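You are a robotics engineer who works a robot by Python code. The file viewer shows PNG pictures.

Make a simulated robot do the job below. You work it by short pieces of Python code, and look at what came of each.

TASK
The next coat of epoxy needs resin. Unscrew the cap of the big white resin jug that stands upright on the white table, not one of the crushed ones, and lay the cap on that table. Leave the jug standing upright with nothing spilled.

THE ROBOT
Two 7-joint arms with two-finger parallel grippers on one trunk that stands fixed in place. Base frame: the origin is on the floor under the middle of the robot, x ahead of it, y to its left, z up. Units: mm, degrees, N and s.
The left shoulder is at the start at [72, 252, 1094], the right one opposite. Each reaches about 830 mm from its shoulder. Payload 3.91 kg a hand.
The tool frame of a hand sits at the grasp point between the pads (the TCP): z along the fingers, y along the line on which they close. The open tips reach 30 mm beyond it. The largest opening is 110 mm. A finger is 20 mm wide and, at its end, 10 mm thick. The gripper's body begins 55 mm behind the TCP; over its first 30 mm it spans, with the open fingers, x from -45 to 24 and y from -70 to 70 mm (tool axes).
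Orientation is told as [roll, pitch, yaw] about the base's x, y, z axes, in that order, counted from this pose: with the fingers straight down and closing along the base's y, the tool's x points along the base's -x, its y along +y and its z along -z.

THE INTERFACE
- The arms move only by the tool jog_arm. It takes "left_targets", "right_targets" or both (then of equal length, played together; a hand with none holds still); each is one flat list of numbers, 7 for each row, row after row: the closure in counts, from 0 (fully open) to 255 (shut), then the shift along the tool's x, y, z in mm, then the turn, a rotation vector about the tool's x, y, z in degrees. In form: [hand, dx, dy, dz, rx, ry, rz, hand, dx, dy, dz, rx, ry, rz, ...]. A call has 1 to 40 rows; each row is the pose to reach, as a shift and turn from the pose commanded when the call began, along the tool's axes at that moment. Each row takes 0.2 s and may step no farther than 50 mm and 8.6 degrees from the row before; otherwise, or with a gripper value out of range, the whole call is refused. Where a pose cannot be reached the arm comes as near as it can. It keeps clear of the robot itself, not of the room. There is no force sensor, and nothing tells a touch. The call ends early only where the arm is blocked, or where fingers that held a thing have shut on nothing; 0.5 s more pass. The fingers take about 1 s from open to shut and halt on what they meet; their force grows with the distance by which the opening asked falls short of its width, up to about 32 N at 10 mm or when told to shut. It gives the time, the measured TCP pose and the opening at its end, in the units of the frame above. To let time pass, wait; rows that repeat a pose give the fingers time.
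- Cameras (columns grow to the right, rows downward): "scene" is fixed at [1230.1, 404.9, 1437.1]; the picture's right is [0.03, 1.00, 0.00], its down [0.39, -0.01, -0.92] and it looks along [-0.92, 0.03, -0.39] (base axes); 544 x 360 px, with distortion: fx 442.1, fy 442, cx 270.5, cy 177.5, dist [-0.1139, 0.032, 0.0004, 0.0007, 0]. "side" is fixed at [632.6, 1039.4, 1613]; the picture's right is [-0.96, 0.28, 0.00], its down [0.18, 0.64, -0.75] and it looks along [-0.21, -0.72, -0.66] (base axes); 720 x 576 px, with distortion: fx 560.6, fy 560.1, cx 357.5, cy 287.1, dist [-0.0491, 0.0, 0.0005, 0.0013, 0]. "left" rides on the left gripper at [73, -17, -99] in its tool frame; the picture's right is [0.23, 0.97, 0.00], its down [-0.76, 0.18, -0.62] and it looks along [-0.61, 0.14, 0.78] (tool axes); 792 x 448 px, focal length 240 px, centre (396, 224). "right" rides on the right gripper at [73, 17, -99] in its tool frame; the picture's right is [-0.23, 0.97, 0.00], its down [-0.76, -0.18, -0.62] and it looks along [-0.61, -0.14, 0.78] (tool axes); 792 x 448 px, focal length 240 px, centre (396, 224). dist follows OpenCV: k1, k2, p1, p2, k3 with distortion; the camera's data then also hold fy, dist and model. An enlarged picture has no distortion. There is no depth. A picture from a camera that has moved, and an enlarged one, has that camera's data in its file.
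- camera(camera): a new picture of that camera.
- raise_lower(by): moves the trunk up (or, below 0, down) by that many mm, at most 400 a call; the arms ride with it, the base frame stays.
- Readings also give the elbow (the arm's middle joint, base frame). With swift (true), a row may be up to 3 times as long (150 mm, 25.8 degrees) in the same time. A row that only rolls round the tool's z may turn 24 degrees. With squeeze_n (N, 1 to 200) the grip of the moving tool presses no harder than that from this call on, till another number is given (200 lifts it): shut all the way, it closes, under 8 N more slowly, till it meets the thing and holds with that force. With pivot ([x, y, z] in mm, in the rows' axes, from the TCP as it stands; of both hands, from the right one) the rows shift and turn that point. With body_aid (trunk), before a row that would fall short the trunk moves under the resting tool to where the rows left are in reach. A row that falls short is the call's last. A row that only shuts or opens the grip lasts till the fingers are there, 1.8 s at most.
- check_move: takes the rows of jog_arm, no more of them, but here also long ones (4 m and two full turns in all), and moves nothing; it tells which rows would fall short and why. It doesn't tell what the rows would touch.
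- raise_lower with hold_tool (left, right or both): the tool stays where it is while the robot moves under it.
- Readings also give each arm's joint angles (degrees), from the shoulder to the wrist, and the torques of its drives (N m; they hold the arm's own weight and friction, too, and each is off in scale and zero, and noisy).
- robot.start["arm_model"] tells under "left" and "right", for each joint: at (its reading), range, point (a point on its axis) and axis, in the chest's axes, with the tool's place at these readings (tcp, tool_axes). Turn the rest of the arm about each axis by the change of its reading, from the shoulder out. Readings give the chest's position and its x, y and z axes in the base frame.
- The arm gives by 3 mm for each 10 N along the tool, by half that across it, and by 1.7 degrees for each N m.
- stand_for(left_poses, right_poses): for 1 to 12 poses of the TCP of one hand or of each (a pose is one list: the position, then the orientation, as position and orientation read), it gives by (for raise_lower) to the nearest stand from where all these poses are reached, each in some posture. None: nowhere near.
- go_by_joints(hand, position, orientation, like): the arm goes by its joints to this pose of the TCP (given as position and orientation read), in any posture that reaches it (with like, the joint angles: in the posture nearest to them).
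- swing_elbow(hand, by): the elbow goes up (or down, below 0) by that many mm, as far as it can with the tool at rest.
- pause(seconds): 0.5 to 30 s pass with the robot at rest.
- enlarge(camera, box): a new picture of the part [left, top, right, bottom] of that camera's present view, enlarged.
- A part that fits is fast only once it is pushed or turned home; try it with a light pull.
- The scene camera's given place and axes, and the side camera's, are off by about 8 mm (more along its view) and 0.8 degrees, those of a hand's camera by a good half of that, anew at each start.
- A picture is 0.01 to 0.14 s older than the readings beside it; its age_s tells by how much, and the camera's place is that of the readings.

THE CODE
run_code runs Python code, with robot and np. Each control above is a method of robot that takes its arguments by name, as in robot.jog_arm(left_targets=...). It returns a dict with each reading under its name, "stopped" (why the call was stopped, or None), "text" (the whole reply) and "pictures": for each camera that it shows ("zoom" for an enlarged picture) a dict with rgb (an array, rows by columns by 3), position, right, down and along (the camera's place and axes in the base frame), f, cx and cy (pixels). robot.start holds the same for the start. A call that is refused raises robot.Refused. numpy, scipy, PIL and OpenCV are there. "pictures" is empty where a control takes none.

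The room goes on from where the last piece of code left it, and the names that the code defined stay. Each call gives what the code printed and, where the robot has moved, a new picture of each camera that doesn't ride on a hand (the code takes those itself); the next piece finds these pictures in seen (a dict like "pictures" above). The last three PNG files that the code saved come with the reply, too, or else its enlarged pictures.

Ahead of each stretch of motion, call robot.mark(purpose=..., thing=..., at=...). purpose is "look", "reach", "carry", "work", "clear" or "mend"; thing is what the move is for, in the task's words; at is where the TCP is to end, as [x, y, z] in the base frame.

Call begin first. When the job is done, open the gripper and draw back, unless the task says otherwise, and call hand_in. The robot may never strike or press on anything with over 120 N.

Request:
begin()

```text
The code runs in /workdir/runs/start0.
time: 0.0
left_position: [378.5, 490.9, 1288.6]
left_orientation: [0.0, -0.2, 0.0]
left_opening: 109.9
left_joint angles: [28.2, 133.4, 22.8, 74.1, 131.0, -115.2, 3.7]
left_joint torques: [7.73, 10.88, 6.01, -3.68, -0.07, 0.1, -0.18]
left_elbow: [108.9, 487.1, 1331.8]
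right_position: [361.7, 53.8, 1240.8]
right_orientation: [0.0, -0.1, 0.1]
right_opening: 110.1
right_joint angles: [153.7, -1.0, -67.7, 76.8, -59.1, 115.2, -88.4]
right_joint torques: [13.04, 3.93, 6.88, -3.36, -0.18, -0.05, -0.01]
right_elbow: [342.2, -218.1, 1286.0]
trunk travel left (down, up): [-358.0, 157.0]
chest position: [54.0, 1.0, 1103.9]
chest axes: [[0.8641, 0.0002, -0.5033], [-0.0002, 1.0, 0.0], [0.5033, 0.0001, 0.8641]]
at 0 s; pictures: scene, side
```

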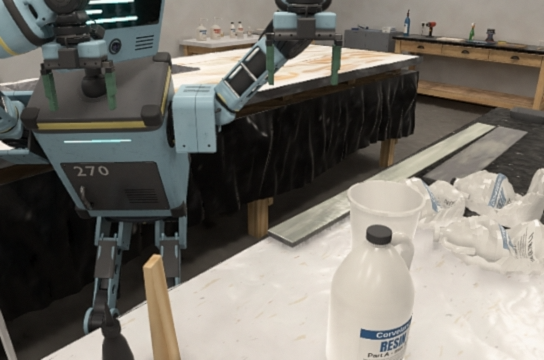

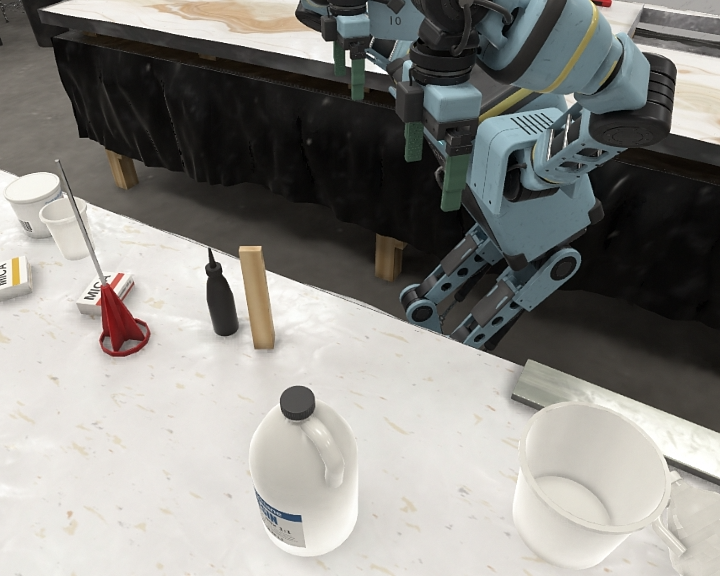

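```python
from PIL import Image
import json
print({k:v for k,v in robot.start.items() if k not in('pictures','text')})
P={}
for c in ['scene','side','left','right']:
    r=robot.camera(camera=c); P[c]=r['pictures'][c]
    print(c,{k:v for k,v in P[c].items() if k!='rgb'})
Image.fromarray(P['left']['rgb']).save('l.png');Image.fromarray(P['right']['rgb']).save('r.png')
```

```text
{'stopped': None, 'time': 0.0, 'left_position': [378.5, 490.9, 1288.6], 'left_orientation': [0.0, -0.2, 0.0], 'left_opening': 109.9, 'left_joint angles': [28.2, 133.4, 22.8, 74.1, 131.0, -115.2, 3.7], 'left_joint torques': [7.73, 10.88, 6.01, -3.68, -0.07, 0.1, -0.18], 'left_elbow': [108.9, 487.1, 1331.8], 'right_position': [361.7, 53.8, 1240.8], 'right_orientation': [0.0, -0.1, 0.1], 'right_opening': 110.1, 'right_joint angles': [153.7, -1.0, -67.7, 76.8, -59.1, 115.2, -88.4], 'right_joint torques': [13.04, 3.93, 6.88, -3.36, -0.18, -0.05, -0.01], 'right_elbow': [342.2, -218.1, 1286.0], 'trunk travel left (down, up)': [-358.0, 157.0], 'chest position': [54.0, 1.0, 1103.9], 'chest axes': [[0.8641, 0.0002, -0.5033], [-0.0002, 1.0, 0.0], [0.5033, 0.0001, 0.8641]], 'arm_model': {'left': {'at': [28.19, 133.42, 22.78, 74.12, 130.96, -115.17, 3.71], 'range': [[-66.0, 170.0], [-23.0, 147.0], [-147.0, 147.0], [2.0, 144.0], [-164.0, 164.0], [-115.0, 115.0], [-172.0, 172.0]], 'point': [[20.0, 182.0, 0.0], [20.0, 252.0, 0.0], [-12.4, 324.5, 60.5], [-67.7, 485.8, 222.1], [-27.1, 503.3, 314.9], [91.0, 491.3, 486.8], [118.7, 491.3, 439.4]], 'axis': [[0.0, -1.0, 0.0], [0.8814, 0.0, 0.4724], [0.3247, -0.7264, -0.6058], [0.6576, 0.6337, -0.4074], [-0.565, 0.0572, -0.8231], [-0.0548, -0.998, -0.0317], [-0.5048, 0.0003, 0.8632]], 'slides': [False, False, False, False, False, False, False], 'tcp': [186.9, 491.3, 322.8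], 'tool_axes': [[-0.8632, -0.0014, -0.5048], [-0.001, 1.0, -0.001], [0.5048, -0.0003, -0.8632]]}, 'right': {'at': [153.66, -0.99, -67.71, 76.75, -59.1, 115.16, -88.41], 'range': [[-66.0, 170.0], [-23.0, 147.0], [-147.0, 147.0], [2.0, 144.0], [-164.0, 164.0], [-115.0, 115.0], [-172.0, 172.0]], 'point': [[20.0, -182.0, 0.0], [20.0, -252.0, 0.0], [64.3, -250.3, 89.5], [157.2, -218.5, 302.8], [149.4, -135.5, 362.9], [100.0, 53.5, 437.1], [127.8, 53.5, 389.6]], 'axis': [[0.0, -1.0, 0.0], [0.8962, 0.0, -0.4437], [0.4436, 0.0172, 0.8961], [-0.8263, -0.3792, 0.4164], [-0.2361, 0.9045, 0.3552], [-0.8631, -0.0272, -0.5043], [0.5045, 0.0007, -0.8634]], 'slides': [False, False, False, False, False, False, False], 'tcp': [195.9, 53.6, 273.0], 'tool_axes': [[-0.8634, 0.0005, -0.5045], [0.0001, 1.0, 0.0008], [0.5045, 0.0007, -0.8634]]}}}
scene {'position': array([1230.1,  404.9, 1437.1]), 'right': array([0.0288, 0.9996, 0.    ]), 'down': array([ 0.3923, -0.0113, -0.9198]), 'along': array([-0.9194,  0.0264, -0.3924]), 'f': 442.1, 'cx': 270.5, 'cy': 177.5, 'fy': 442.0, 'dist': array([-0.1139,  0.032 ,  0.0004,  0.0007,  0.    ]), 'model': 'radial', 'age_s': 0.024}
side {'position': array([ 632.6, 1039.4, 1613. ]), 'right': array([-0.9611,  0.2762,  0.    ]), 'down': array([ 0.1827,  0.6357, -0.75  ]), 'along': array([-0.2071, -0.7209, -0.6614]), 'f': 560.6, 'cx': 357.5, 'cy': 287.1, 'fy': 560.1, 'dist': array([-0.0491,  0.    ,  0.0005,  0.0013,  0.    ]), 'model': 'radial', 'age_s': 0.035}
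left {'position': array([ 303.8,  474.5, 1387. ]), 'right': array([-2.291e-01,  9.734e-01, -5.000e-04]), 'down': array([0.7604, 0.1793, 0.6243]), 'along': array([ 0.6078,  0.1426, -0.7812]), 'f': 240.3, 'cx': 396.0, 'cy': 224.0, 'age_s': 0.036}
right {'position': array([ 288.4,   71.5, 1339.8]), 'right': array([2.273e-01, 9.739e-01, 5.000e-04]), 'down': array([ 0.7608, -0.1779,  0.6241]), 'along': array([ 0.6078, -0.1415, -0.7813]), 'f': 240.3, 'cx': 396.0, 'cy': 224.0, 'age_s': 0.047}
at 0 s; pictures: l.png, r.png
```

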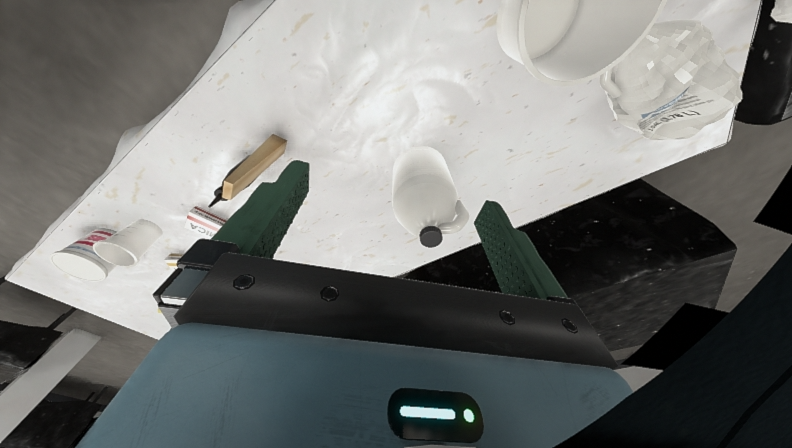

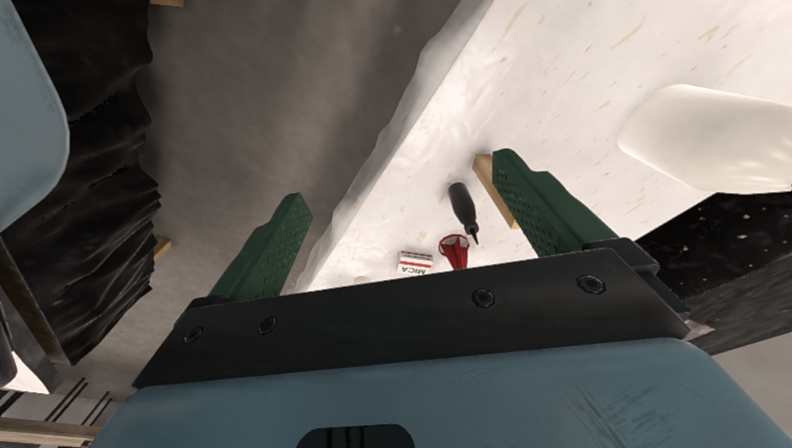

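```python
Z={}
for c,b in [('scene',[300,205,455,360]),('side',[210,375,400,565]),('left',[370,135,495,260])]:
    r=robot.enlarge(camera=c,box=b); Z[c]=r['pictures']['zoom']
    print(c,Z[c]['rgb'].shape,{k:v for k,v in Z[c].items() if k!='rgb'})
    Image.fromarray(Z[c]['rgb']).save(f'z_{c}.png')
```

```text
scene (358, 544, 3) {'position': array([1230.1,  404.9, 1437.1]), 'right': array([0.0288, 0.9996, 0.    ]), 'down': array([ 0.3923, -0.0113, -0.9198]), 'along': array([-0.9194,  0.0264, -0.3924]), 'f': 978.3, 'cx': 27.3, 'cy': -61.0, 'age_s': 0.024}
side (579, 720, 3) {'position': array([ 632.6, 1039.4, 1613. ]), 'right': array([-0.9611,  0.2762,  0.    ]), 'down': array([ 0.1827,  0.6357, -0.75  ]), 'along': array([-0.2071, -0.7209, -0.6614]), 'f': 1667.0, 'cx': 519.5, 'cy': -262.0, 'age_s': 0.035}
left (448, 792, 3) {'position': array([ 303.8,  474.5, 1387. ]), 'right': array([-2.291e-01,  9.734e-01, -5.000e-04]), 'down': array([0.7604, 0.1793, 0.6243]), 'along': array([ 0.6078,  0.1426, -0.7812]), 'f': 861.3, 'cx': 265.2, 'cy': 319.0, 'age_s': 0.036}
at 0 s; pictures: z_scene.png, z_side.png, z_left.png
```

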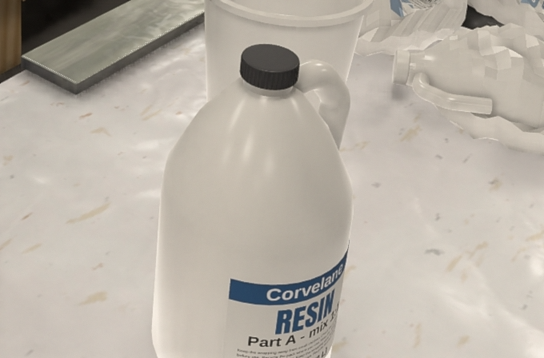

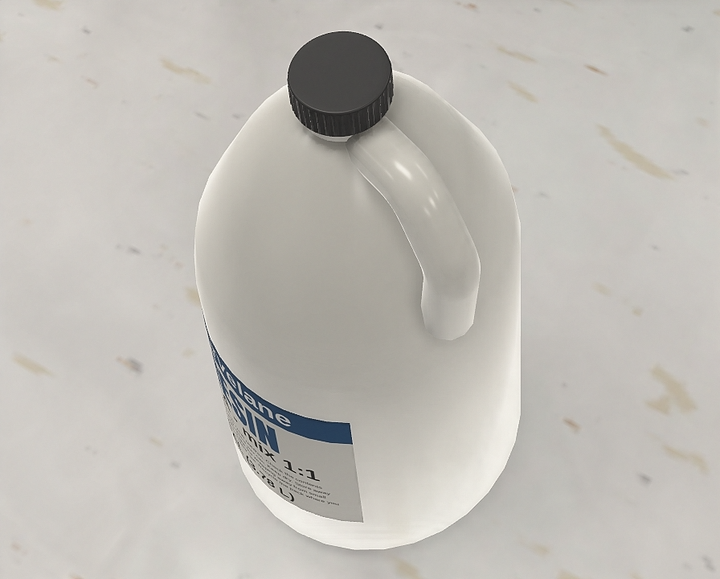

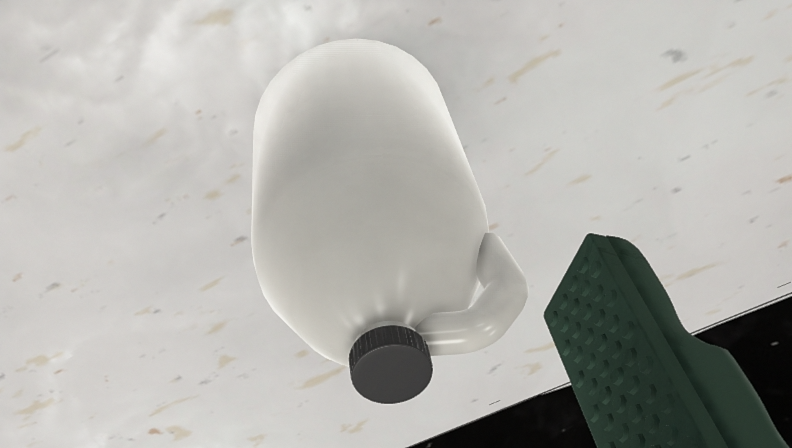

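```python
import cv2
from scipy.spatial.transform import Rotation as Rot
def ray(p,u,v):
    x=(u-p['cx'])/p['f']; y=(v-p['cy'])/p.get('fy',p['f'])
    if 'dist' in p:
        K=np.array([[p['f'],0,p['cx']],[0,p['fy'],p['cy']],[0,0,1.]])
        x,y=cv2.undistortPoints(np.array([[[u,v]]],float),K,np.array(p['dist'])).ravel()
    d=x*np.array(p['right'])+y*np.array(p['down'])+np.array(p['along'])
    return np.array(p['position'],float),d/np.linalg.norm(d)
def proj(p,X):
    X=np.atleast_2d(X)-np.array(p['position'])
    z=X@p['along']; x=X@p['right']/z; y=X@p['down']/z
    if 'dist' in p:
        k1,k2,p1,p2,k3=p['dist']; r2=x*x+y*y; s=1+k1*r2+k2*r2**2
        x,y=x*s+2*p1*x*y+p2*(r2+2*x*x), y*s+p1*(r2+2*y*y)+2*p2*x*y
    return np.c_[x*p['f']+p['cx'],y*p.get('fy',p['f'])+p['cy']]
def tri(rs):
    A=np.zeros((3,3));b=np.zeros(3)
    for o,d in rs:
        M=np.eye(3)-np.outer(d,d);A+=M;b+=M@o
    X=np.linalg.solve(A,b)
    return X.round(1),[round(float(np.linalg.norm(np.cross(X-o,d))),1) for o,d in rs]
def onz(p,u,v,z):
    o,d=ray(p,u,v); return (o+d*(z-o[2])/d[2]).round(1)
rs=[ray(Z['scene'],270,58),ray(Z['side'],340,71),ray(Z['left'],391.5,374)]
print(tri(rs),tri(rs[:2]),tri(rs[1:]),tri(rs[::2]))
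C=tri(rs)[0]
for c,w in [('scene',59),('side',105),('left',82)]:
    print(c,w*((C-Z[c]['position'])@Z[c]['along'])/Z[c]['f'])
# table: metal bar corner
print(tri([ray(P['scene'],294,247),ray(P['side'],511,399)]))
print('stick top',tri([ray(P['scene'],152,261),ray(P['side'],250,248),ray(P['left'],227,189)]))
```

```text
(array([ 583.8,  609.2, 1056.4]), [3.2, 3.2, 2.5]) (array([ 585.3,  610.6, 1058.8]), [2.6, 2.6]) (array([ 585.8,  608.4, 1051.9]), [0.5, 0.5]) (array([ 581. ,  608.2, 1057.8]), [1.8, 1.8])
scene 45.1705169988756
side 43.35882093581283
left 42.61914440961336
(array([181.7, 502.5, 775.8]), [3.3, 3.3])
stick top (array([ 594.1,  223.1, 1007.6]), [5.5, 3.9, 4.1])
at 0 s; pictures: none, as the robot has not moved
```

```python
print('handle outer corner',tri([ray(Z['side'],452,275),ray(Z['left'],510,295)]))
print('handle base',tri([ray(Z['side'],449,330),ray(Z['left'],493,240)]))
for z in (750,760,770,780):
    print(z,[onz(Z['side'],u,v,z) for u,v in [(370,549),(470,510),(290,525)]],[onz(Z['left'],u,v,z) for u,v in [(357,39),(290,62),(420,62)]])
for pose in ([584,609,1046,0,0,0],[540,540,950,0,-90,60],[500,480,950,0,-90,60],[480,420,1000,0,-90,60],[450,380,1000,0,-90,60],[450,300,1046,0,0,60],[450,250,1046,0,0,60],[450,200,1046,0,0,60]):
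    try:
        print(pose,robot.stand_for(right_poses=[pose])['text'])
    except robot.Refused as e: print(e)
for yaw in (-90,0,90,180):
    print(yaw,robot.stand_for(left_poses=[[584,609,1046,0,0,yaw]])['text'])
```

```text
handle outer corner (array([558.6, 678.1, 995.4]), [1.0, 1.0])
handle base (array([557.7, 675.8, 944.7]), [2.2, 2.2])
750 [array([605.7, 672.4, 750. ]), array([552.2, 667.5, 750. ]), array([642.3, 649.5, 750. ])] [array([521.4, 596.2, 750. ]), array([550.2, 551.6, 750. ]), array([527.5, 648.3, 750. ])]
760 [array([606. , 676.7, 760. ]), array([553.2, 671.8, 760. ]), array([642.2, 654. , 760. ])] [array([518. , 594.3, 760. ]), array([546.4, 550.4, 760. ]), array([524. , 645.6, 760. ])]
770 [array([606.3, 680.9, 770. ]), array([554.1, 676.1, 770. ]), array([642.1, 658.5, 770. ])] [array([514.6, 592.4, 770. ]), array([542.5, 549.2, 770. ]), array([520.4, 642.9, 770. ])]
780 [array([606.6, 685.2, 780. ]), array([555. , 680.4, 780. ]), array([642., 663., 780.])] [array([511.1, 590.5, 780. ]), array([538.6, 548. , 780. ]), array([516.9, 640.1, 780. ])]
[584, 609, 1046, 0, 0, 0] by: None
[540, 540, 950, 0, -90, 60] by: None
[500, 480, 950, 0, -90, 60] by: None
[480, 420, 1000, 0, -90, 60] by: None
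[450, 380, 1000, 0, -90, 60] by: None
[450, 300, 1046, 0, 0, 60] by: None
[450, 250, 1046, 0, 0, 60] by: None
[450, 200, 1046, 0, 0, 60] by: None
-90 by: None
0 by: None
90 by: None
180 by: None
at 0 s; pictures: scene, side
```

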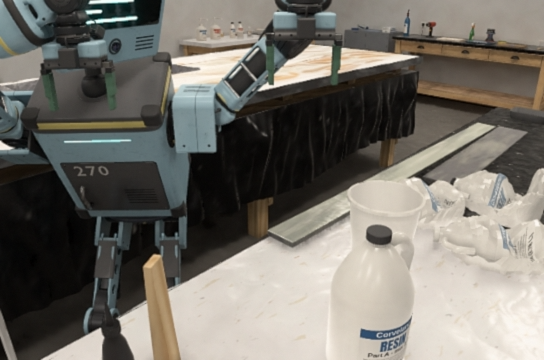

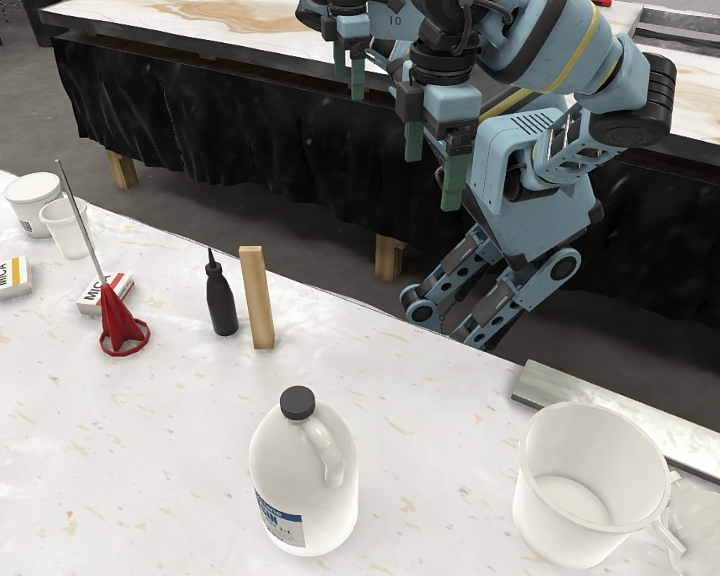

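```python
r=robot.stand_for(left_poses=[[378.5, 490.9, 1288.6,0,0,0]]);print(r)
for x,y in [(584,609),(570,600),(560,590),(540,570),(520,550),(500,500),(450,400)]:
    print('L',x,y,[robot.stand_for(left_poses=[[x,y,1046,0,0,yaw]])['text'] for yaw in (-90,0,90)])
for x,y in [(400,100),(400,200),(450,150),(450,100),(400,250),(350,300)]:
    print('R',x,y,[robot.stand_for(right_poses=[[x,y,1046,0,0,yaw]])['text'] for yaw in (-90,0,90)])
for u,v in [(0,170),(100,208),(200,243),(300,284),(400,321),(500,358)]:
    print('edge',onz(P['side'],u,v,757))
for u,v in [(50,352),(160,292),(265,241)]:
    print('edge scene',onz(P['scene'],u,v,757))
for n,u,v in [('stick',264,346),('bottle',226,328),('mixer',125,340),('bucket',568,520),('mica',105,300)]:
    print(n,onz(P['side'],u,v,757))
```

```text
{'stopped': None, 'text': 'by: 100.0', 'by': 100.0, 'pictures': {}}
L 584 609 ['by: None', 'by: None', 'by: None']
L 570 600 ['by: None', 'by: None', 'by: None']
L 560 590 ['by: 0.0', 'by: 0.0', 'by: 0.0']
L 540 570 ['by: 0.0', 'by: 0.0', 'by: 0.0']
L 520 550 ['by: 0.0', 'by: 0.0', 'by: 0.0']
L 500 500 ['by: 0.0', 'by: 0.0', 'by: 0.0']
L 450 400 ['by: 0.0', 'by: 0.0', 'by: 0.0']
R 400 100 ['by: 0.0', 'by: 0.0', 'by: 0.0']
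R 400 200 ['by: None', 'by: None', 'by: None']
R 450 150 ['by: 100.0', 'by: 100.0', 'by: 100.0']
R 450 100 ['by: 0.0', 'by: 0.0', 'by: 0.0']
R 400 250 ['by: None', 'by: None', 'by: None']
R 350 300 ['by: None', 'by: None', 'by: None']
edge [1287.9 -736.9  757. ]
edge [ 963.7 -413.9  757. ]
edge [ 703.6 -168.1  757. ]
edge [490.1  59.  757. ]
edge [306.9 238.3 757. ]
edge [147.4 394.8 757. ]
edge scene [549.9 -35.8 757. ]
edge scene [346.9 158.  757. ]
edge scene [111.4 420.8 757. ]
stick [601.2 230.  757. ]
bottle [671.6 155.9 757. ]
mixer [881.6 132.9 757. ]
bucket [198.5 735.  757. ]
mica [929.3  -9.9 757. ]
at 0 s; pictures: scene, side
```

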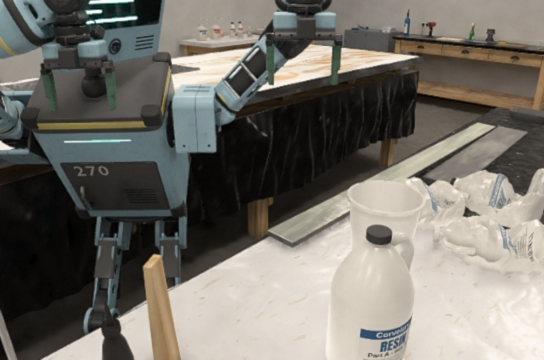

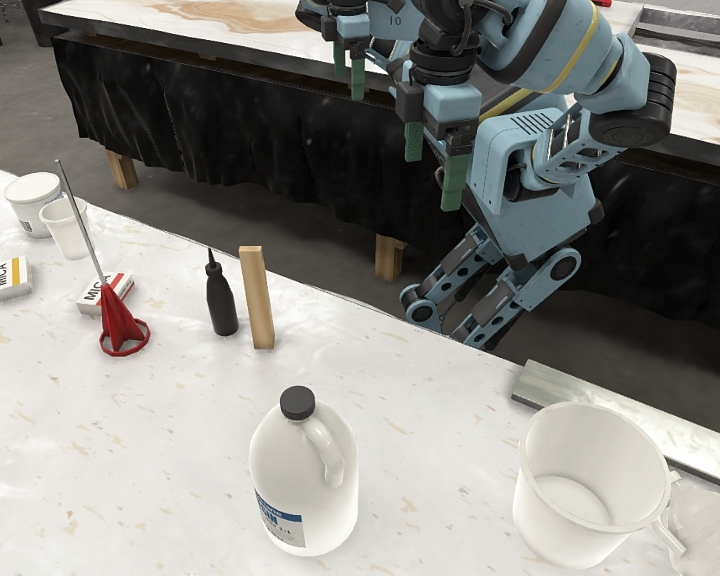

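```python
from scipy.optimize import least_squares
AM=robot.start['arm_model']
R0=np.diag([-1.,1,-1])
def ori2R(o): return Rot.from_euler('xyz',o,degrees=True).as_matrix()@R0
def R2ori(R): return Rot.from_matrix(R@R0.T).as_euler('xyz',degrees=True)
def fk(h,q,st,pts=False):
    m=AM[h]; R=np.eye(3); t=np.zeros(3); J=[]
    for i in range(7):
        a=np.array(m['axis'][i]);a/=np.linalg.norm(a);p=np.array(m['point'][i])
        J.append(R@p+t)
        Ri=Rot.from_rotvec(a*np.radians(q[i]-m['at'][i])).as_matrix()
        t=R@(p-Ri@p)+t; R=R@Ri
    Rc=np.array(st['chest axes']).T; pc=np.array(st['chest position'])
    X=Rc@(R@np.array(m['tcp'])+t)+pc; RR=Rc@R@np.array(m['tool_axes']).T
    if pts: return X,RR,np.array([Rc@j+pc for j in J])
    return X,RR
S=robot.start
X,RR,J=fk('left',S['left_joint angles'],S,True);print(X,R2ori(RR),J.round())
def row(h,p0,Rr,p,R,g):
    return [g]+list(Rr.T@(np.array(p)-p0))+list(Rot.from_matrix(Rr.T@R).as_rotvec(degrees=True))
p0=np.array(S['left_position']);Rr=ori2R(S['left_orientation'])
for p in ([584,609,1070],[570,600,1070],[560,592,1070],[550,585,1070]):
    print(p,robot.check_move(left_targets=[float(v) for v in row('left',p0,Rr,p,ori2R([0,0,35]),0)])['text'])
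```

```text
[ 377.73911227  492.3153774  1288.86954637] [-0.08051248 -0.10512439  0.06505572] [[  71.  183. 1094.]
 [  71.  253. 1094.]
 [  74.  326. 1162.]
 [ 107.  487. 1330.]
 [ 189.  504. 1390.]
 [ 377.  493. 1479.]
 [ 377.  492. 1424.]]
[584, 609, 1070] left hand would fall short: row 1 (row 1: joint 2 at its end (1 is at the shoulder); short by 8.0 mm and 1.0 degrees; the last pose is in reach with the trunk moved by 50.0 mm; with body_aid the robot looks for a place from which the rows are in reach)
[570, 600, 1070] every row is in reach
[560, 592, 1070] every row is in reach
[550, 585, 1070] every row is in reach
at 0 s; pictures: scene, side
```

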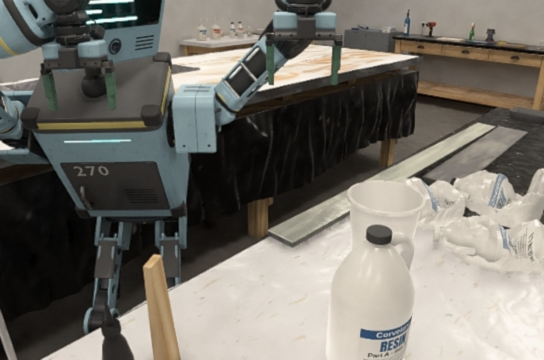

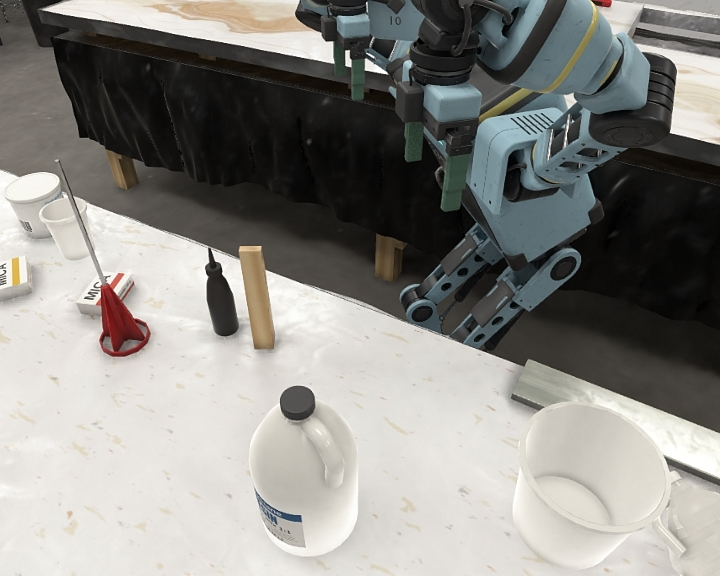

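```python
def fl(rows): return [float(v) for r in rows for v in r]
u=np.array([512,357,0.]);u/=np.linalg.norm(u)
for z in (1065,1110):
  for d in (-10,-5,0,5,10,15,20):
    p=np.array([584,609,z])+u*d
    print(z,d,robot.check_move(left_targets=fl([row('left',p0,Rr,p,ori2R([0,0,35]),0)]))['text'])
for z in (1000,1070,1150,1200):
    print(z,[(d,robot.stand_for(left_poses=[list(map(float,np.array([584,609,z])+u*d))+[0,0,35]])['by']) for d in (-60,-50,-40,-35,-30,-25,-20,-15,-10)])
```

```text
1065 -10 every row is in reach
1065 -5 every row is in reach
1065 0 left hand would fall short: row 1 (row 1: the arm is stretched; short by 6.0 mm and 1.0 degrees; the last pose is in reach with the trunk moved by 50.0 mm; with body_aid the robot looks for a place from which the rows are in reach)
1065 5 left hand would fall short: row 1 (row 1: the arm is stretched; short by 15.0 mm and 2.0 degrees; no clear posture reaches the last pose from here; it does with the tool turned by [30.0, -5.0, 0.0] degrees about the base axes; with body_aid the robot looks for a place from which the rows are in reach)
1065 10 left hand would fall short: row 1 (row 1: the arm is stretched; short by 24.0 mm and 3.0 degrees; no clear posture reaches the last pose from here; it does with the tool turned by [30.0, -5.0, 0.0] degrees about the base axes; with body_aid the robot looks for a place from which the rows are in reach)
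1065 15 left hand would fall short: row 1 (row 1: joint 2 at its end (1 is at the shoulder); short by 33.0 mm and 3.0 degrees; no clear posture reaches the last pose from here; it does with the tool turned by [30.0, -5.0, 0.0] degrees about the base axes; with body_aid the robot looks for a place from which the rows are in reach)
1065 20 left hand would fall short: row 1 (row 1: joint 2 at its end (1 is at the shoulder); short by 41.0 mm and 4.0 degrees; no clear posture reaches the last pose from here; it does with the tool turned by [30.0, -5.0, 0.0] degrees about the base axes; with body_aid the robot looks for a place from which the rows are in reach)
1110 -10 left hand would fall short: row 1 (row 1: the arm is stretched; short by 13.0 mm and 2.0 degrees; the last pose is in reach with the trunk moved by 50.0 mm; with body_aid the robot looks for a place from which the rows are in reach)
1110 -5 left hand would fall short: row 1 (row 1: joint 2 at its end (1 is at the shoulder); short by 22.0 mm and 3.0 degrees; no clear posture reaches the last pose from here; it does with the tool turned by [30.0, -5.0, 0.0] degrees about the base axes; with body_aid the robot looks for a place from which the rows are in reach)
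1110 0 left hand would fall short: row 1 (row 1: joint 2 at its end (1 is at the shoulder); short by 30.0 mm and 4.0 degrees; no clear posture reaches the last pose from here; it does with the tool turned by [30.0, -5.0, 0.0] degrees about the base axes; with body_aid the robot looks for a place from which the rows are in reach)
1110 5 left hand would fall short: row 1 (row 1: joint 2 at its end (1 is at the shoulder); short by 37.0 mm and 4.0 degrees; no clear posture reaches the last pose from here; it does with the tool turned by [30.0, -5.0, 0.0] degrees about the base axes; with body_aid the robot looks for a place from which the rows are in reach)
1110 10 left hand would fall short: row 1 (row 1: joint 2 at its end (1 is at the shoulder); short by 43.0 mm and 5.0 degrees; no clear posture reaches the last pose from here; it does with the tool turned by [17.0, -25.0, 0.0] degrees about the base axes; with body_aid the robot looks for a place from which the rows are in reach)
1110 15 left hand would fall short: row 1 (row 1: joint 2 at its end (1 is at the shoulder); short by 53.0 mm and 6.0 degrees; no clear posture reaches the last pose from here; it does with the tool turned by [17.0, -25.0, 0.0] degrees about the base axes; with body_aid the robot looks for a place from which the rows are in reach)
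1110 20 left hand would fall short: row 1 (row 1: joint 2 at its end (1 is at the shoulder); short by 62.0 mm and 7.0 degrees; no clear posture reaches the last pose from here; it does with the tool turned by [17.0, -25.0, 0.0] degrees about the base axes; with body_aid the robot looks for a place from which the rows are in reach)
1000 [(-60, 0.0), (-50, 0.0), (-40, 0.0), (-35, 0.0), (-30, 0.0), (-25, 0.0), (-20, None), (-15, None), (-10, None)]
1070 [(-60, 0.0), (-50, 0.0), (-40, 0.0), (-35, None), (-30, None), (-25, None), (-20, None), (-15, None), (-10, None)]
1150 [(-60, 100.0), (-50, None), (-40, None), (-35, None), (-30, None), (-25, None), (-20, None), (-15, None), (-10, None)]
1200 [(-60, None), (-50, None), (-40, None), (-35, None), (-30, None), (-25, None), (-20, None), (-15, None), (-10, None)]
at 0 s; pictures: scene, side
```

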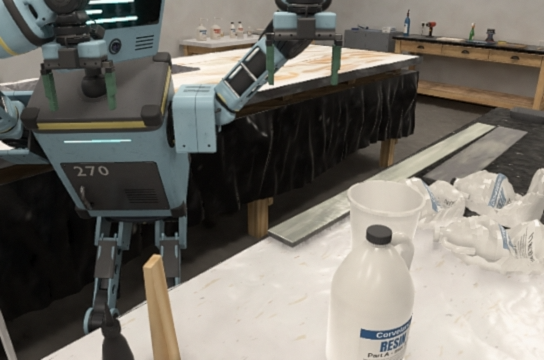

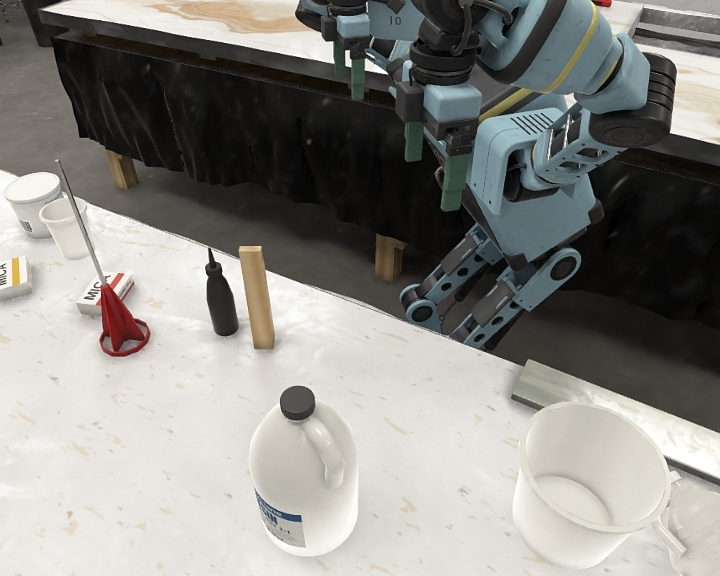

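```python
Z2={}
for c,b in [('scene',[350,215,430,275]),('side',[250,375,360,470]),('left',[400,195,480,255])]:
    r=robot.enlarge(camera=c,box=b); Z2[c]=r['pictures']['zoom']
    Image.fromarray(Z2[c]['rgb']).save(f'z_{c}.png')
```

```text
at 0 s; pictures: z_scene.png, z_side.png, z_left.png
```

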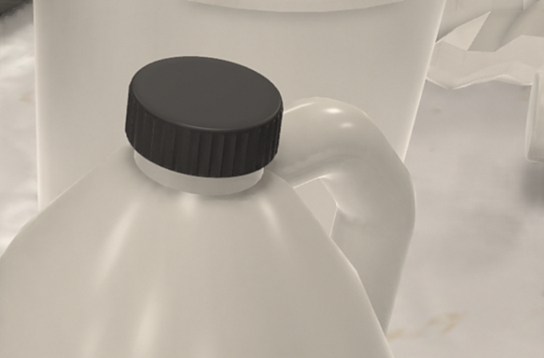

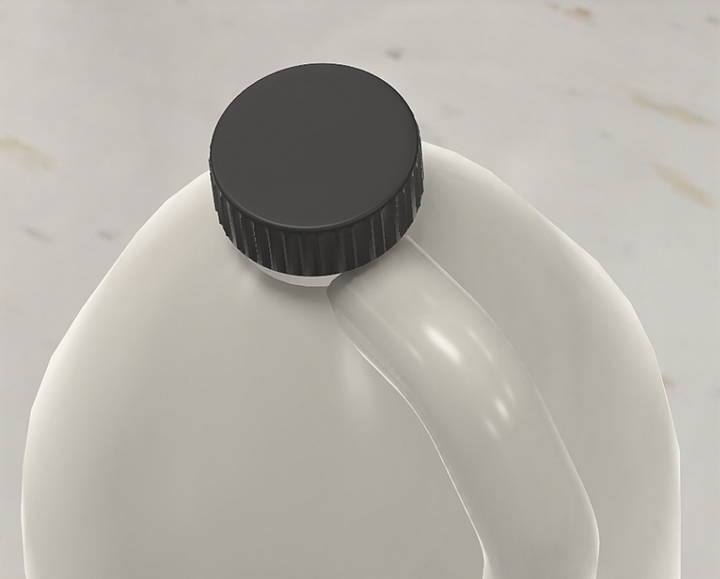

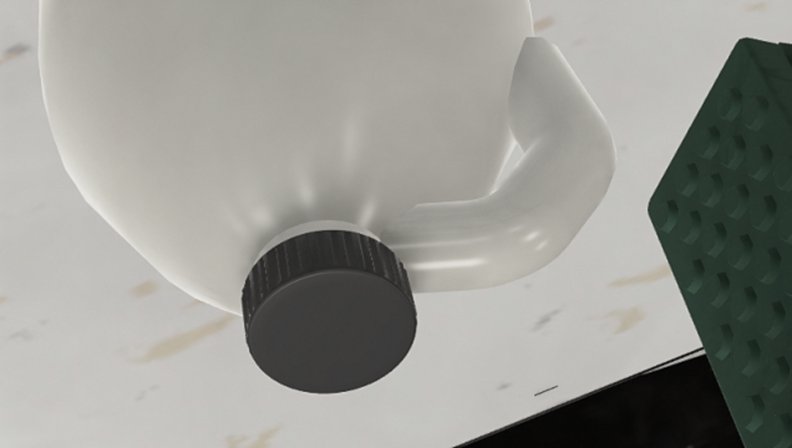

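```python
from PIL import ImageDraw
def draw(p,pts,name,col=(255,0,0),lines=()):
    im=Image.fromarray(p['rgb']).copy();d=ImageDraw.Draw(im)
    if len(pts):
      for a,b in proj(p,np.array(pts)): d.ellipse([a-1.5,b-1.5,a+1.5,b+1.5],fill=col)
    for L_ in lines: d.line([tuple(x) for x in proj(p,np.array(L_))],fill=(0,255,255))
    im.save(name)
tips=np.array([[x,y,z] for x in(-10,10) for y in(-55,55) for z in (30,10,0)])
F={}
for n,b in [('a',[240,145,340,215]),('b',[450,185,550,255])]:
    F[n]=robot.enlarge(camera='left',box=b)['pictures']['zoom']
    draw(F[n],p0+tips@Rr.T,f'f_{n}.png')
LEAN=16
def gp(C,phi,L=LEAN,s=24):
    R=ori2R([0,-L,35+phi]); return np.array(C,float)-R[:,2]*s,R
G=np.array([584,609,1049.])
rows=[row('left',p0,Rr,*gp(G-u*30+[0,0,50],-70),0)]+[row('left',p0,Rr,*gp(G,ph),0) for ph in (-70,-75,-80,-85,-60,-30,0,30,60,70,75,80,85)]+[row('left',p0,Rr,*gp(G+[0,0,35],ph),0) for ph in (60,65,70,75)]
print(robot.check_move(left_targets=fl(rows))['text'])
```

```text
every row is in reach
at 0 s; pictures: scene, side, f_a.png, f_b.png
```

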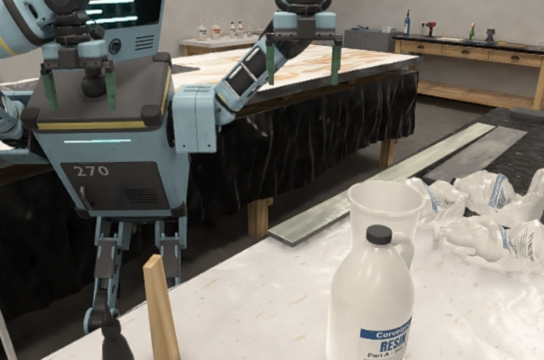

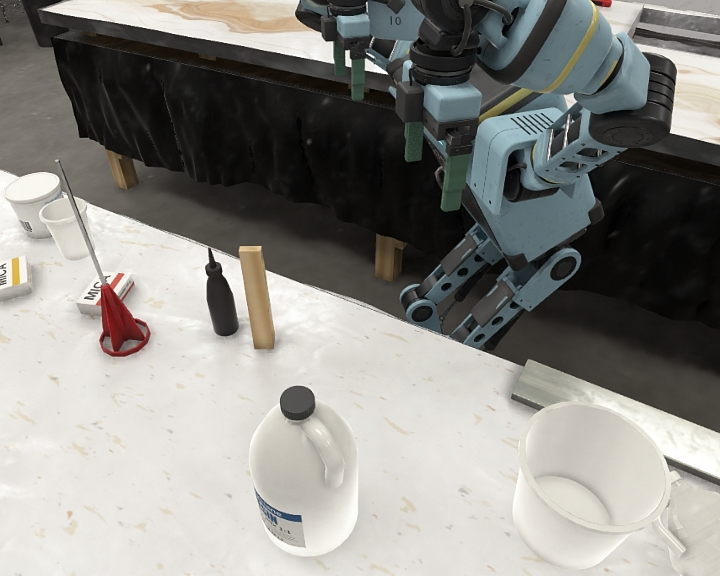

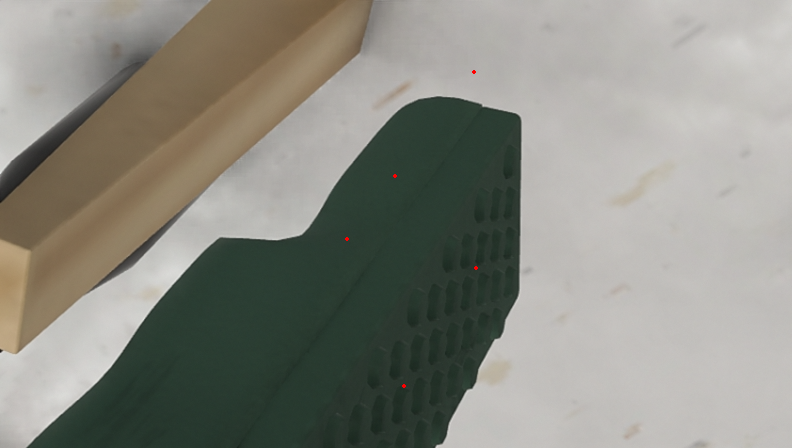

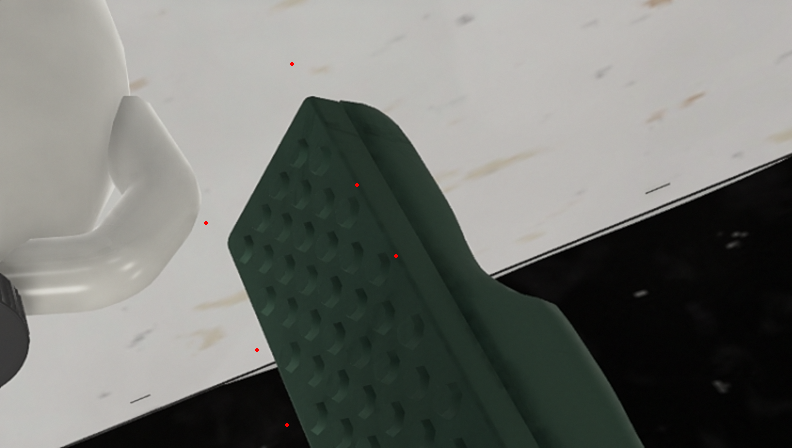

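```python
from scipy.spatial.transform import Slerp
CMD={'p':p0.copy(),'R':Rr.copy(),'g':0}
ST={'last':S}
def cnt(w): return float(np.clip(round(255*(1-w/110)),0,255))
def rows_of(poses): return fl([row('left',CMD['p'],CMD['R'],p,R,g) for p,R,g in poses])
def show(r):
    print('t',r['time'],'stopped',r['stopped'],'pos',r['left_position'],'ori',r['left_orientation'],'open',r['left_opening'])
    print('  cmd',CMD['p'].round(1),R2ori(CMD['R']).round(1),'q',r['left_joint angles'],'tau',r['left_joint torques'],'chest',r['chest position'])
def play(poses,**kw):
    r=robot.jog_arm(left_targets=rows_of(poses),**kw)
    CMD['p'],CMD['R'],CMD['g']=np.array(poses[-1][0]),poses[-1][1],poses[-1][2]
    ST['last']=r; show(r)
    if r['stopped']: print(r['text'])
    return r
def ease(n,a=0.25):
    t=np.arange(1,n+1)/n; v=1/(1-a)
    return np.where(t<a,v*t*t/(2*a),np.where(t>1-a,1-v*(1-t)**2/(2*a),v*(t-a/2)))
def seg(A,B,n,e=True):
    sl=Slerp([0,1],Rot.from_matrix([A[1],B[1]]))
    ts=np.clip(ease(n),0,1) if e else np.arange(1,n+1)/n
    return [(A[0]+(B[0]-A[0])*t,sl(t).as_matrix(),float(round(A[2]+(B[2]-A[2])*t))) for t in ts]
def cur(): return (CMD['p'],CMD['R'],CMD['g'])
pre=gp(G-u*12+[0,0,40],-76)
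path=seg(cur(),(*pre,cnt(76)),13)
chk=robot.check_move(left_targets=rows_of(path))['text'];print(chk)
if chk.startswith('every'):
    robot.mark(purpose='reach',thing='cap of the resin jug',at=[float(v) for v in gp(G,-76)[0]])
    r1=play(path)
    H1=robot.camera(camera='left')['pictures']['left'];Image.fromarray(H1['rgb']).save('l.png')
```

```text
every row is in reach
t 3.0 stopped None pos [568.5, 606.5, 1112.8] ori [-0.2, -15.8, -40.7] open 78.0
  cmd [ 569.2  606.5 1112.1] [  0. -16. -41.] q [-21.7, 132.0, 38.9, 30.4, 134.5, -94.7, -64.6] tau [16.2, 8.47, 3.87, -3.51, 0.08, 0.23, -0.07] chest [54.2, 0.9, 1103.8]
at 3 s; pictures: scene, side, l.png
```

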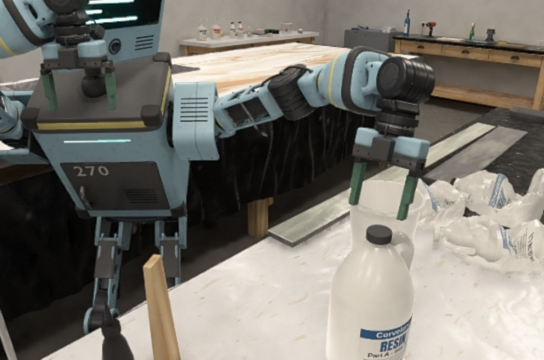

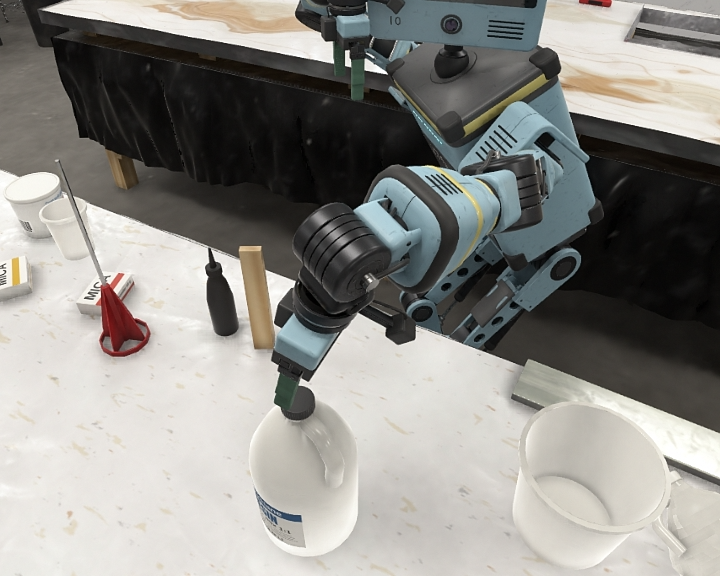

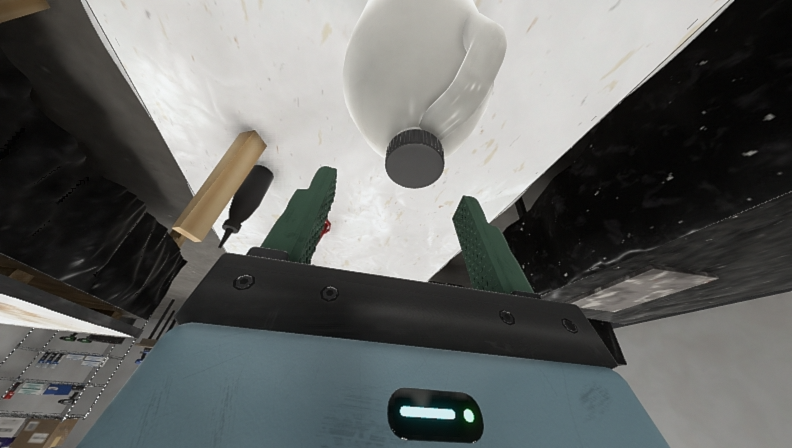

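```python
Z3={}
for c,b in [('scene',[325,180,440,256]),('side',[250,365,345,440]),('left',[300,115,495,225])]:
    r=robot.enlarge(camera=c,box=b); Z3[c]=r['pictures']['zoom']
p1=np.array(r1['left_position']);R1=ori2R(r1['left_orientation'])
tips1=p1+np.array([[x,y,30] for x in(-10,10) for y in(-39,39)])@R1.T
for c in Z3:
    draw(Z3[c],list(tips1)+[[584,609,1056]],f'z_{c}.png'); print(c,proj(Z3[c],tips1).round())
```

```text
scene [[125. 139.]
 [321. 204.]
 [149. 134.]
 [342. 197.]]
side [[ 469. -109.]
 [ 230.  234.]
 [ 572.  -51.]
 [ 341.  298.]]
left [[130. 313.]
 [617. 408.]
 [139. 191.]
 [666. 303.]]
at 3 s; pictures: z_scene.png, z_side.png, z_left.png
```

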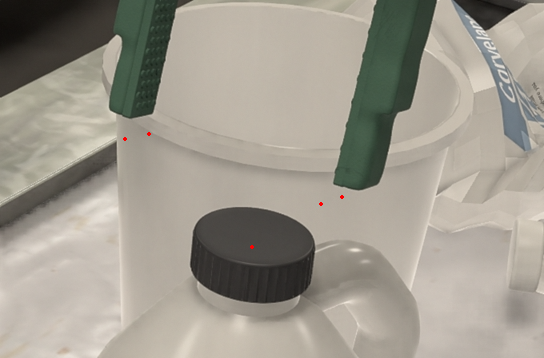

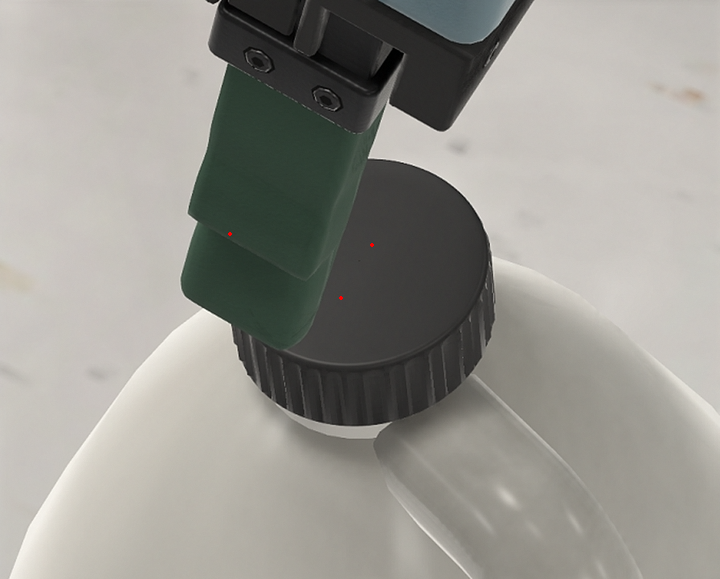

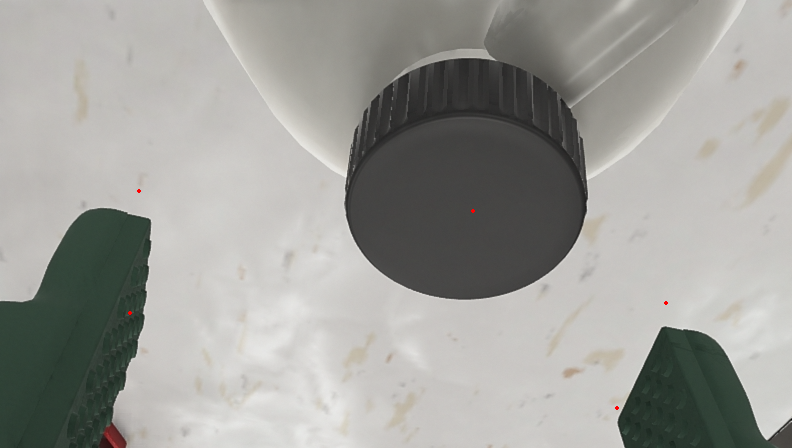

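```python
def capmask(p,seed,th=110):
    g=p['rgb'].astype(float); m=((g.mean(2)<th)&(g[...,1]-g[...,0]<8)).astype(np.uint8)
    m=cv2.morphologyEx(m,cv2.MORPH_CLOSE,np.ones((5,5),np.uint8))
    n,lab=cv2.connectedComponents(m); ys,xs=np.nonzero(lab==lab[seed[1],seed[0]])
    return np.c_[xs,ys]+0.5
DIRS=np.c_[np.cos(np.arange(16)*np.pi/8),np.sin(np.arange(16)*np.pi/8)]
def sup(pts): return (pts@DIRS.T).max(0)
def corr(p,e):
    Rc=np.c_[p['right'],p['down'],p['along']]; q=dict(p)
    q['position']=np.array(p['position'])+Rc@e[:3]
    Rn=Rc@Rot.from_rotvec(np.radians(e[3:])).as_matrix()
    q['right'],q['down'],q['along']=Rn.T; return q
A_=np.linspace(0,2*np.pi,120);CIR=np.c_[np.cos(A_),np.sin(A_),0*A_]
def cappts(c,r,h): return np.r_[c+CIR*(r-.8),c+CIR*r-[0,0,.8],c+CIR*r-[0,0,h]]
capobs=[('scene',Z2['scene'],(205,95)),('side',Z2['side'],(315,145)),('left',Z2['left'],(330,330)),('left',Z3['left'],(465,205))]
capobs=[(c,p,sup(capmask(p,s))+.3) for c,p,s in capobs]
tipobs=[('left',F['a'],p0,Rr,(10,-55),(521,113)),('left',F['a'],p0,Rr,(-10,-55),(520,293)),('left',F['b'],p0,Rr,(10,55),(309,94)),('left',F['b'],p0,Rr,(-10,55),(227,243)),
('left',Z3['left'],p1,R1,(10,-39),(151,218)),('left',Z3['left'],p1,R1,(10,39),(664,325)),('left',Z3['left'],p1,R1,(-10,39),(617,423)),
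('scene',Z3['scene'],p1,R1,(-10,-39),(132,119)),('scene',Z3['scene'],p1,R1,(10,-39),(154,114)),('scene',Z3['scene'],p1,R1,(-10,39),(333,184))]
def unpack(x): return {'scene':x[:6],'side':x[6:12],'left':x[12:18]},x[18:21],x[21],x[22],x[23],x[24]
def res(x):
    E,c,r,h,tl,tw=unpack(x);o=[]
    for k in E: o+=list(E[k]/(np.array([5,5,7,.5,.5,.5])*(.55 if k=='left' else 1)))
    o+=[(tl-30)/1.,(tw-1)/.05]
    for k,p,s in capobs: o+=list((sup(proj(corr(p,E[k]),cappts(c,r,h)))-s)/2.5)
    for k,p,pp,R,(a,b),uv in tipobs: o+=list((proj(corr(p,E[k]),pp+R@[a*tw,b,tl])[0]-uv)/4)
    return np.array(o)
sol=least_squares(res,np.r_[np.zeros(18),584,609,1056,21,16,30,1])
E,CAP,CR,CH,tl,tw=unpack(sol.x);sd=np.sqrt(np.diag(np.linalg.inv(sol.jac.T@sol.jac)))
print({k:v.round(2) for k,v in E.items()},CAP.round(1),CR,CH,tl,tw,sd[18:].round(2));print(sol.fun.round(1))
for p,pp,R in [(F['a'],p0,Rr),(Z3['left'],p1,R1)]:
    print((R.T@(p['position']-pp)).round(2),(R.T@p['along']).round(4),(R.T@p['right']).round(4))
```

```text
{'scene': array([-2.44,  4.98, -2.43, -0.08, -0.12, -0.01]), 'side': array([ 1.59, -1.61,  7.8 , -0.04,  0.26,  0.01]), 'left': array([-3.51, -1.73, -2.42,  0.38,  0.4 , -0.02])} [ 580.5  607.7 1053.4] 21.10354602201116 19.500704956439307 30.37504750765006 0.9566060090680811 [0.53 0.36 1.12 0.17 0.55 0.92 0.02]
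[-0.5  1.  -0.3 -0.2 -0.2 -0.   0.3 -0.3  1.1 -0.1  0.5  0.  -1.3 -0.6
 -0.6  1.4  1.4 -0.1  0.4 -0.9 -0.9 -0.8 -0.1  0.6  1.5  1.3  0.9  0.1
 -1.1 -0.4  0.6  1.   1.9  1.5  1.   0.1 -0.2  1.9  1.8 -2.9 -4.5  1.5
  2.6  0.4 -0.6 -0.4 -0.3 -0.5 -0.5 -0.4 -0.1 -0.1  0.3  1.   1.4  1.6
  1.9  1.2  0.8 -0.1 -0.3  0.5  1.4  1.8  2.2  1.8  0.7 -0.2  2.8  2.1
  0.5 -1.2 -1.9 -2.8 -2.8 -2.3 -1.6  1.   5.1  4.4 -5.5 -7.9 -2.6  0.6
 -1.6 -0.3 -2.1  0.2 -1.6  0.7 -1.4  0.3  2.7 -0.5  2.8 -0.   2.7 -0.2
  0.8  1.2  1.   1.2 -0.6  0.9]
[ 74.36 -16.4  -98.66] [-0.6051  0.1426  0.7833] [ 2.291e-01  9.734e-01 -3.000e-04]
[ 73.32 -18.   -97.28] [-0.6072  0.1407  0.782 ] [0.2273 0.9737 0.0012]
at 3 s; pictures: none, as the robot has not moved
```

```python
raw=[('scene',Z2['scene'],(205,95)),('side',Z2['side'],(315,145)),('left',Z2['left'],(330,330)),('left',Z3['left'],(465,205))]
for c,p,s in raw: print(p['rgb'][s[1],s[0]])
capobs=[(c,p,sup(capmask(p,s,88))+.5) for c,p,s in raw]
sol=least_squares(res,sol.x,loss='soft_l1')
E,CAP,CR,CH,tl,tw=unpack(sol.x)
print({k:v.round(2) for k,v in E.items()},CAP.round(1),CR,CH,tl,tw);print(sol.fun.round(1))
for n,(c,p) in enumerate([('scene',Z3['scene']),('side',Z3['side']),('left',Z3['left'])]):
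    draw(corr(p,E[c]),list(tips1)+list(p1+np.array([[10,49,28],[-10,49,28]])@R1.T),f'z_{c}.png',lines=[CAP+CIR*CR,CAP+CIR*CR-[0,0,CH]])
```

```text
[79 76 73]
[73 71 70]
[60 60 60]
[70 69 68]
{'scene': array([-0.45,  2.86,  7.01, -0.29, -0.15,  0.37]), 'side': array([ 0.74, -1.12,  4.33,  0.08,  0.14, -0.02]), 'left': array([-2.26, -1.78, -3.82,  0.19, -0.09, -0.02])} [ 582.8  605.6 1052. ] 21.482100865037776 15.592413409799734 29.925337567115967 0.9665575166822014
[-0.1  0.6  1.  -0.6 -0.3  0.7  0.1 -0.2  0.6  0.2  0.3 -0.  -0.8 -0.6
 -1.   0.7 -0.3 -0.1 -0.1 -0.7 -0.4 -0.3 -0.1 -0.2 -0.   0.   0.1  0.1
 -0.3  0.1 -0.1 -0.1  0.2 -0.1 -0.2 -0.1  0.   0.3  0.5 -2.5 -1.6  0.5
  0.6 -0.2 -0.1  0.1 -0.1 -0.4 -0.  -0.2 -0.   0.   0.1  0.3  0.2 -0.1
  0.1  0.   0.3  0.1 -0.1  0.2  0.2  0.1  0.3  0.2  0.1 -0.2  0.5  1.
  0.7  0.1 -0.  -0.4 -0.2 -0.1 -0.3 -0.4  0.5  0.9  1.2 -1.2 -1.8 -0.2
 -0.4  0.  -0.7  0.5 -1.8  0.1 -1.6 -0.   3.2 -0.4  2.6 -0.3  2.6 -0.4
  1.2  0.2  1.5  0.1  0.5 -0.1]
at 3 s; pictures: z_scene.png, z_side.png, z_left.png
```

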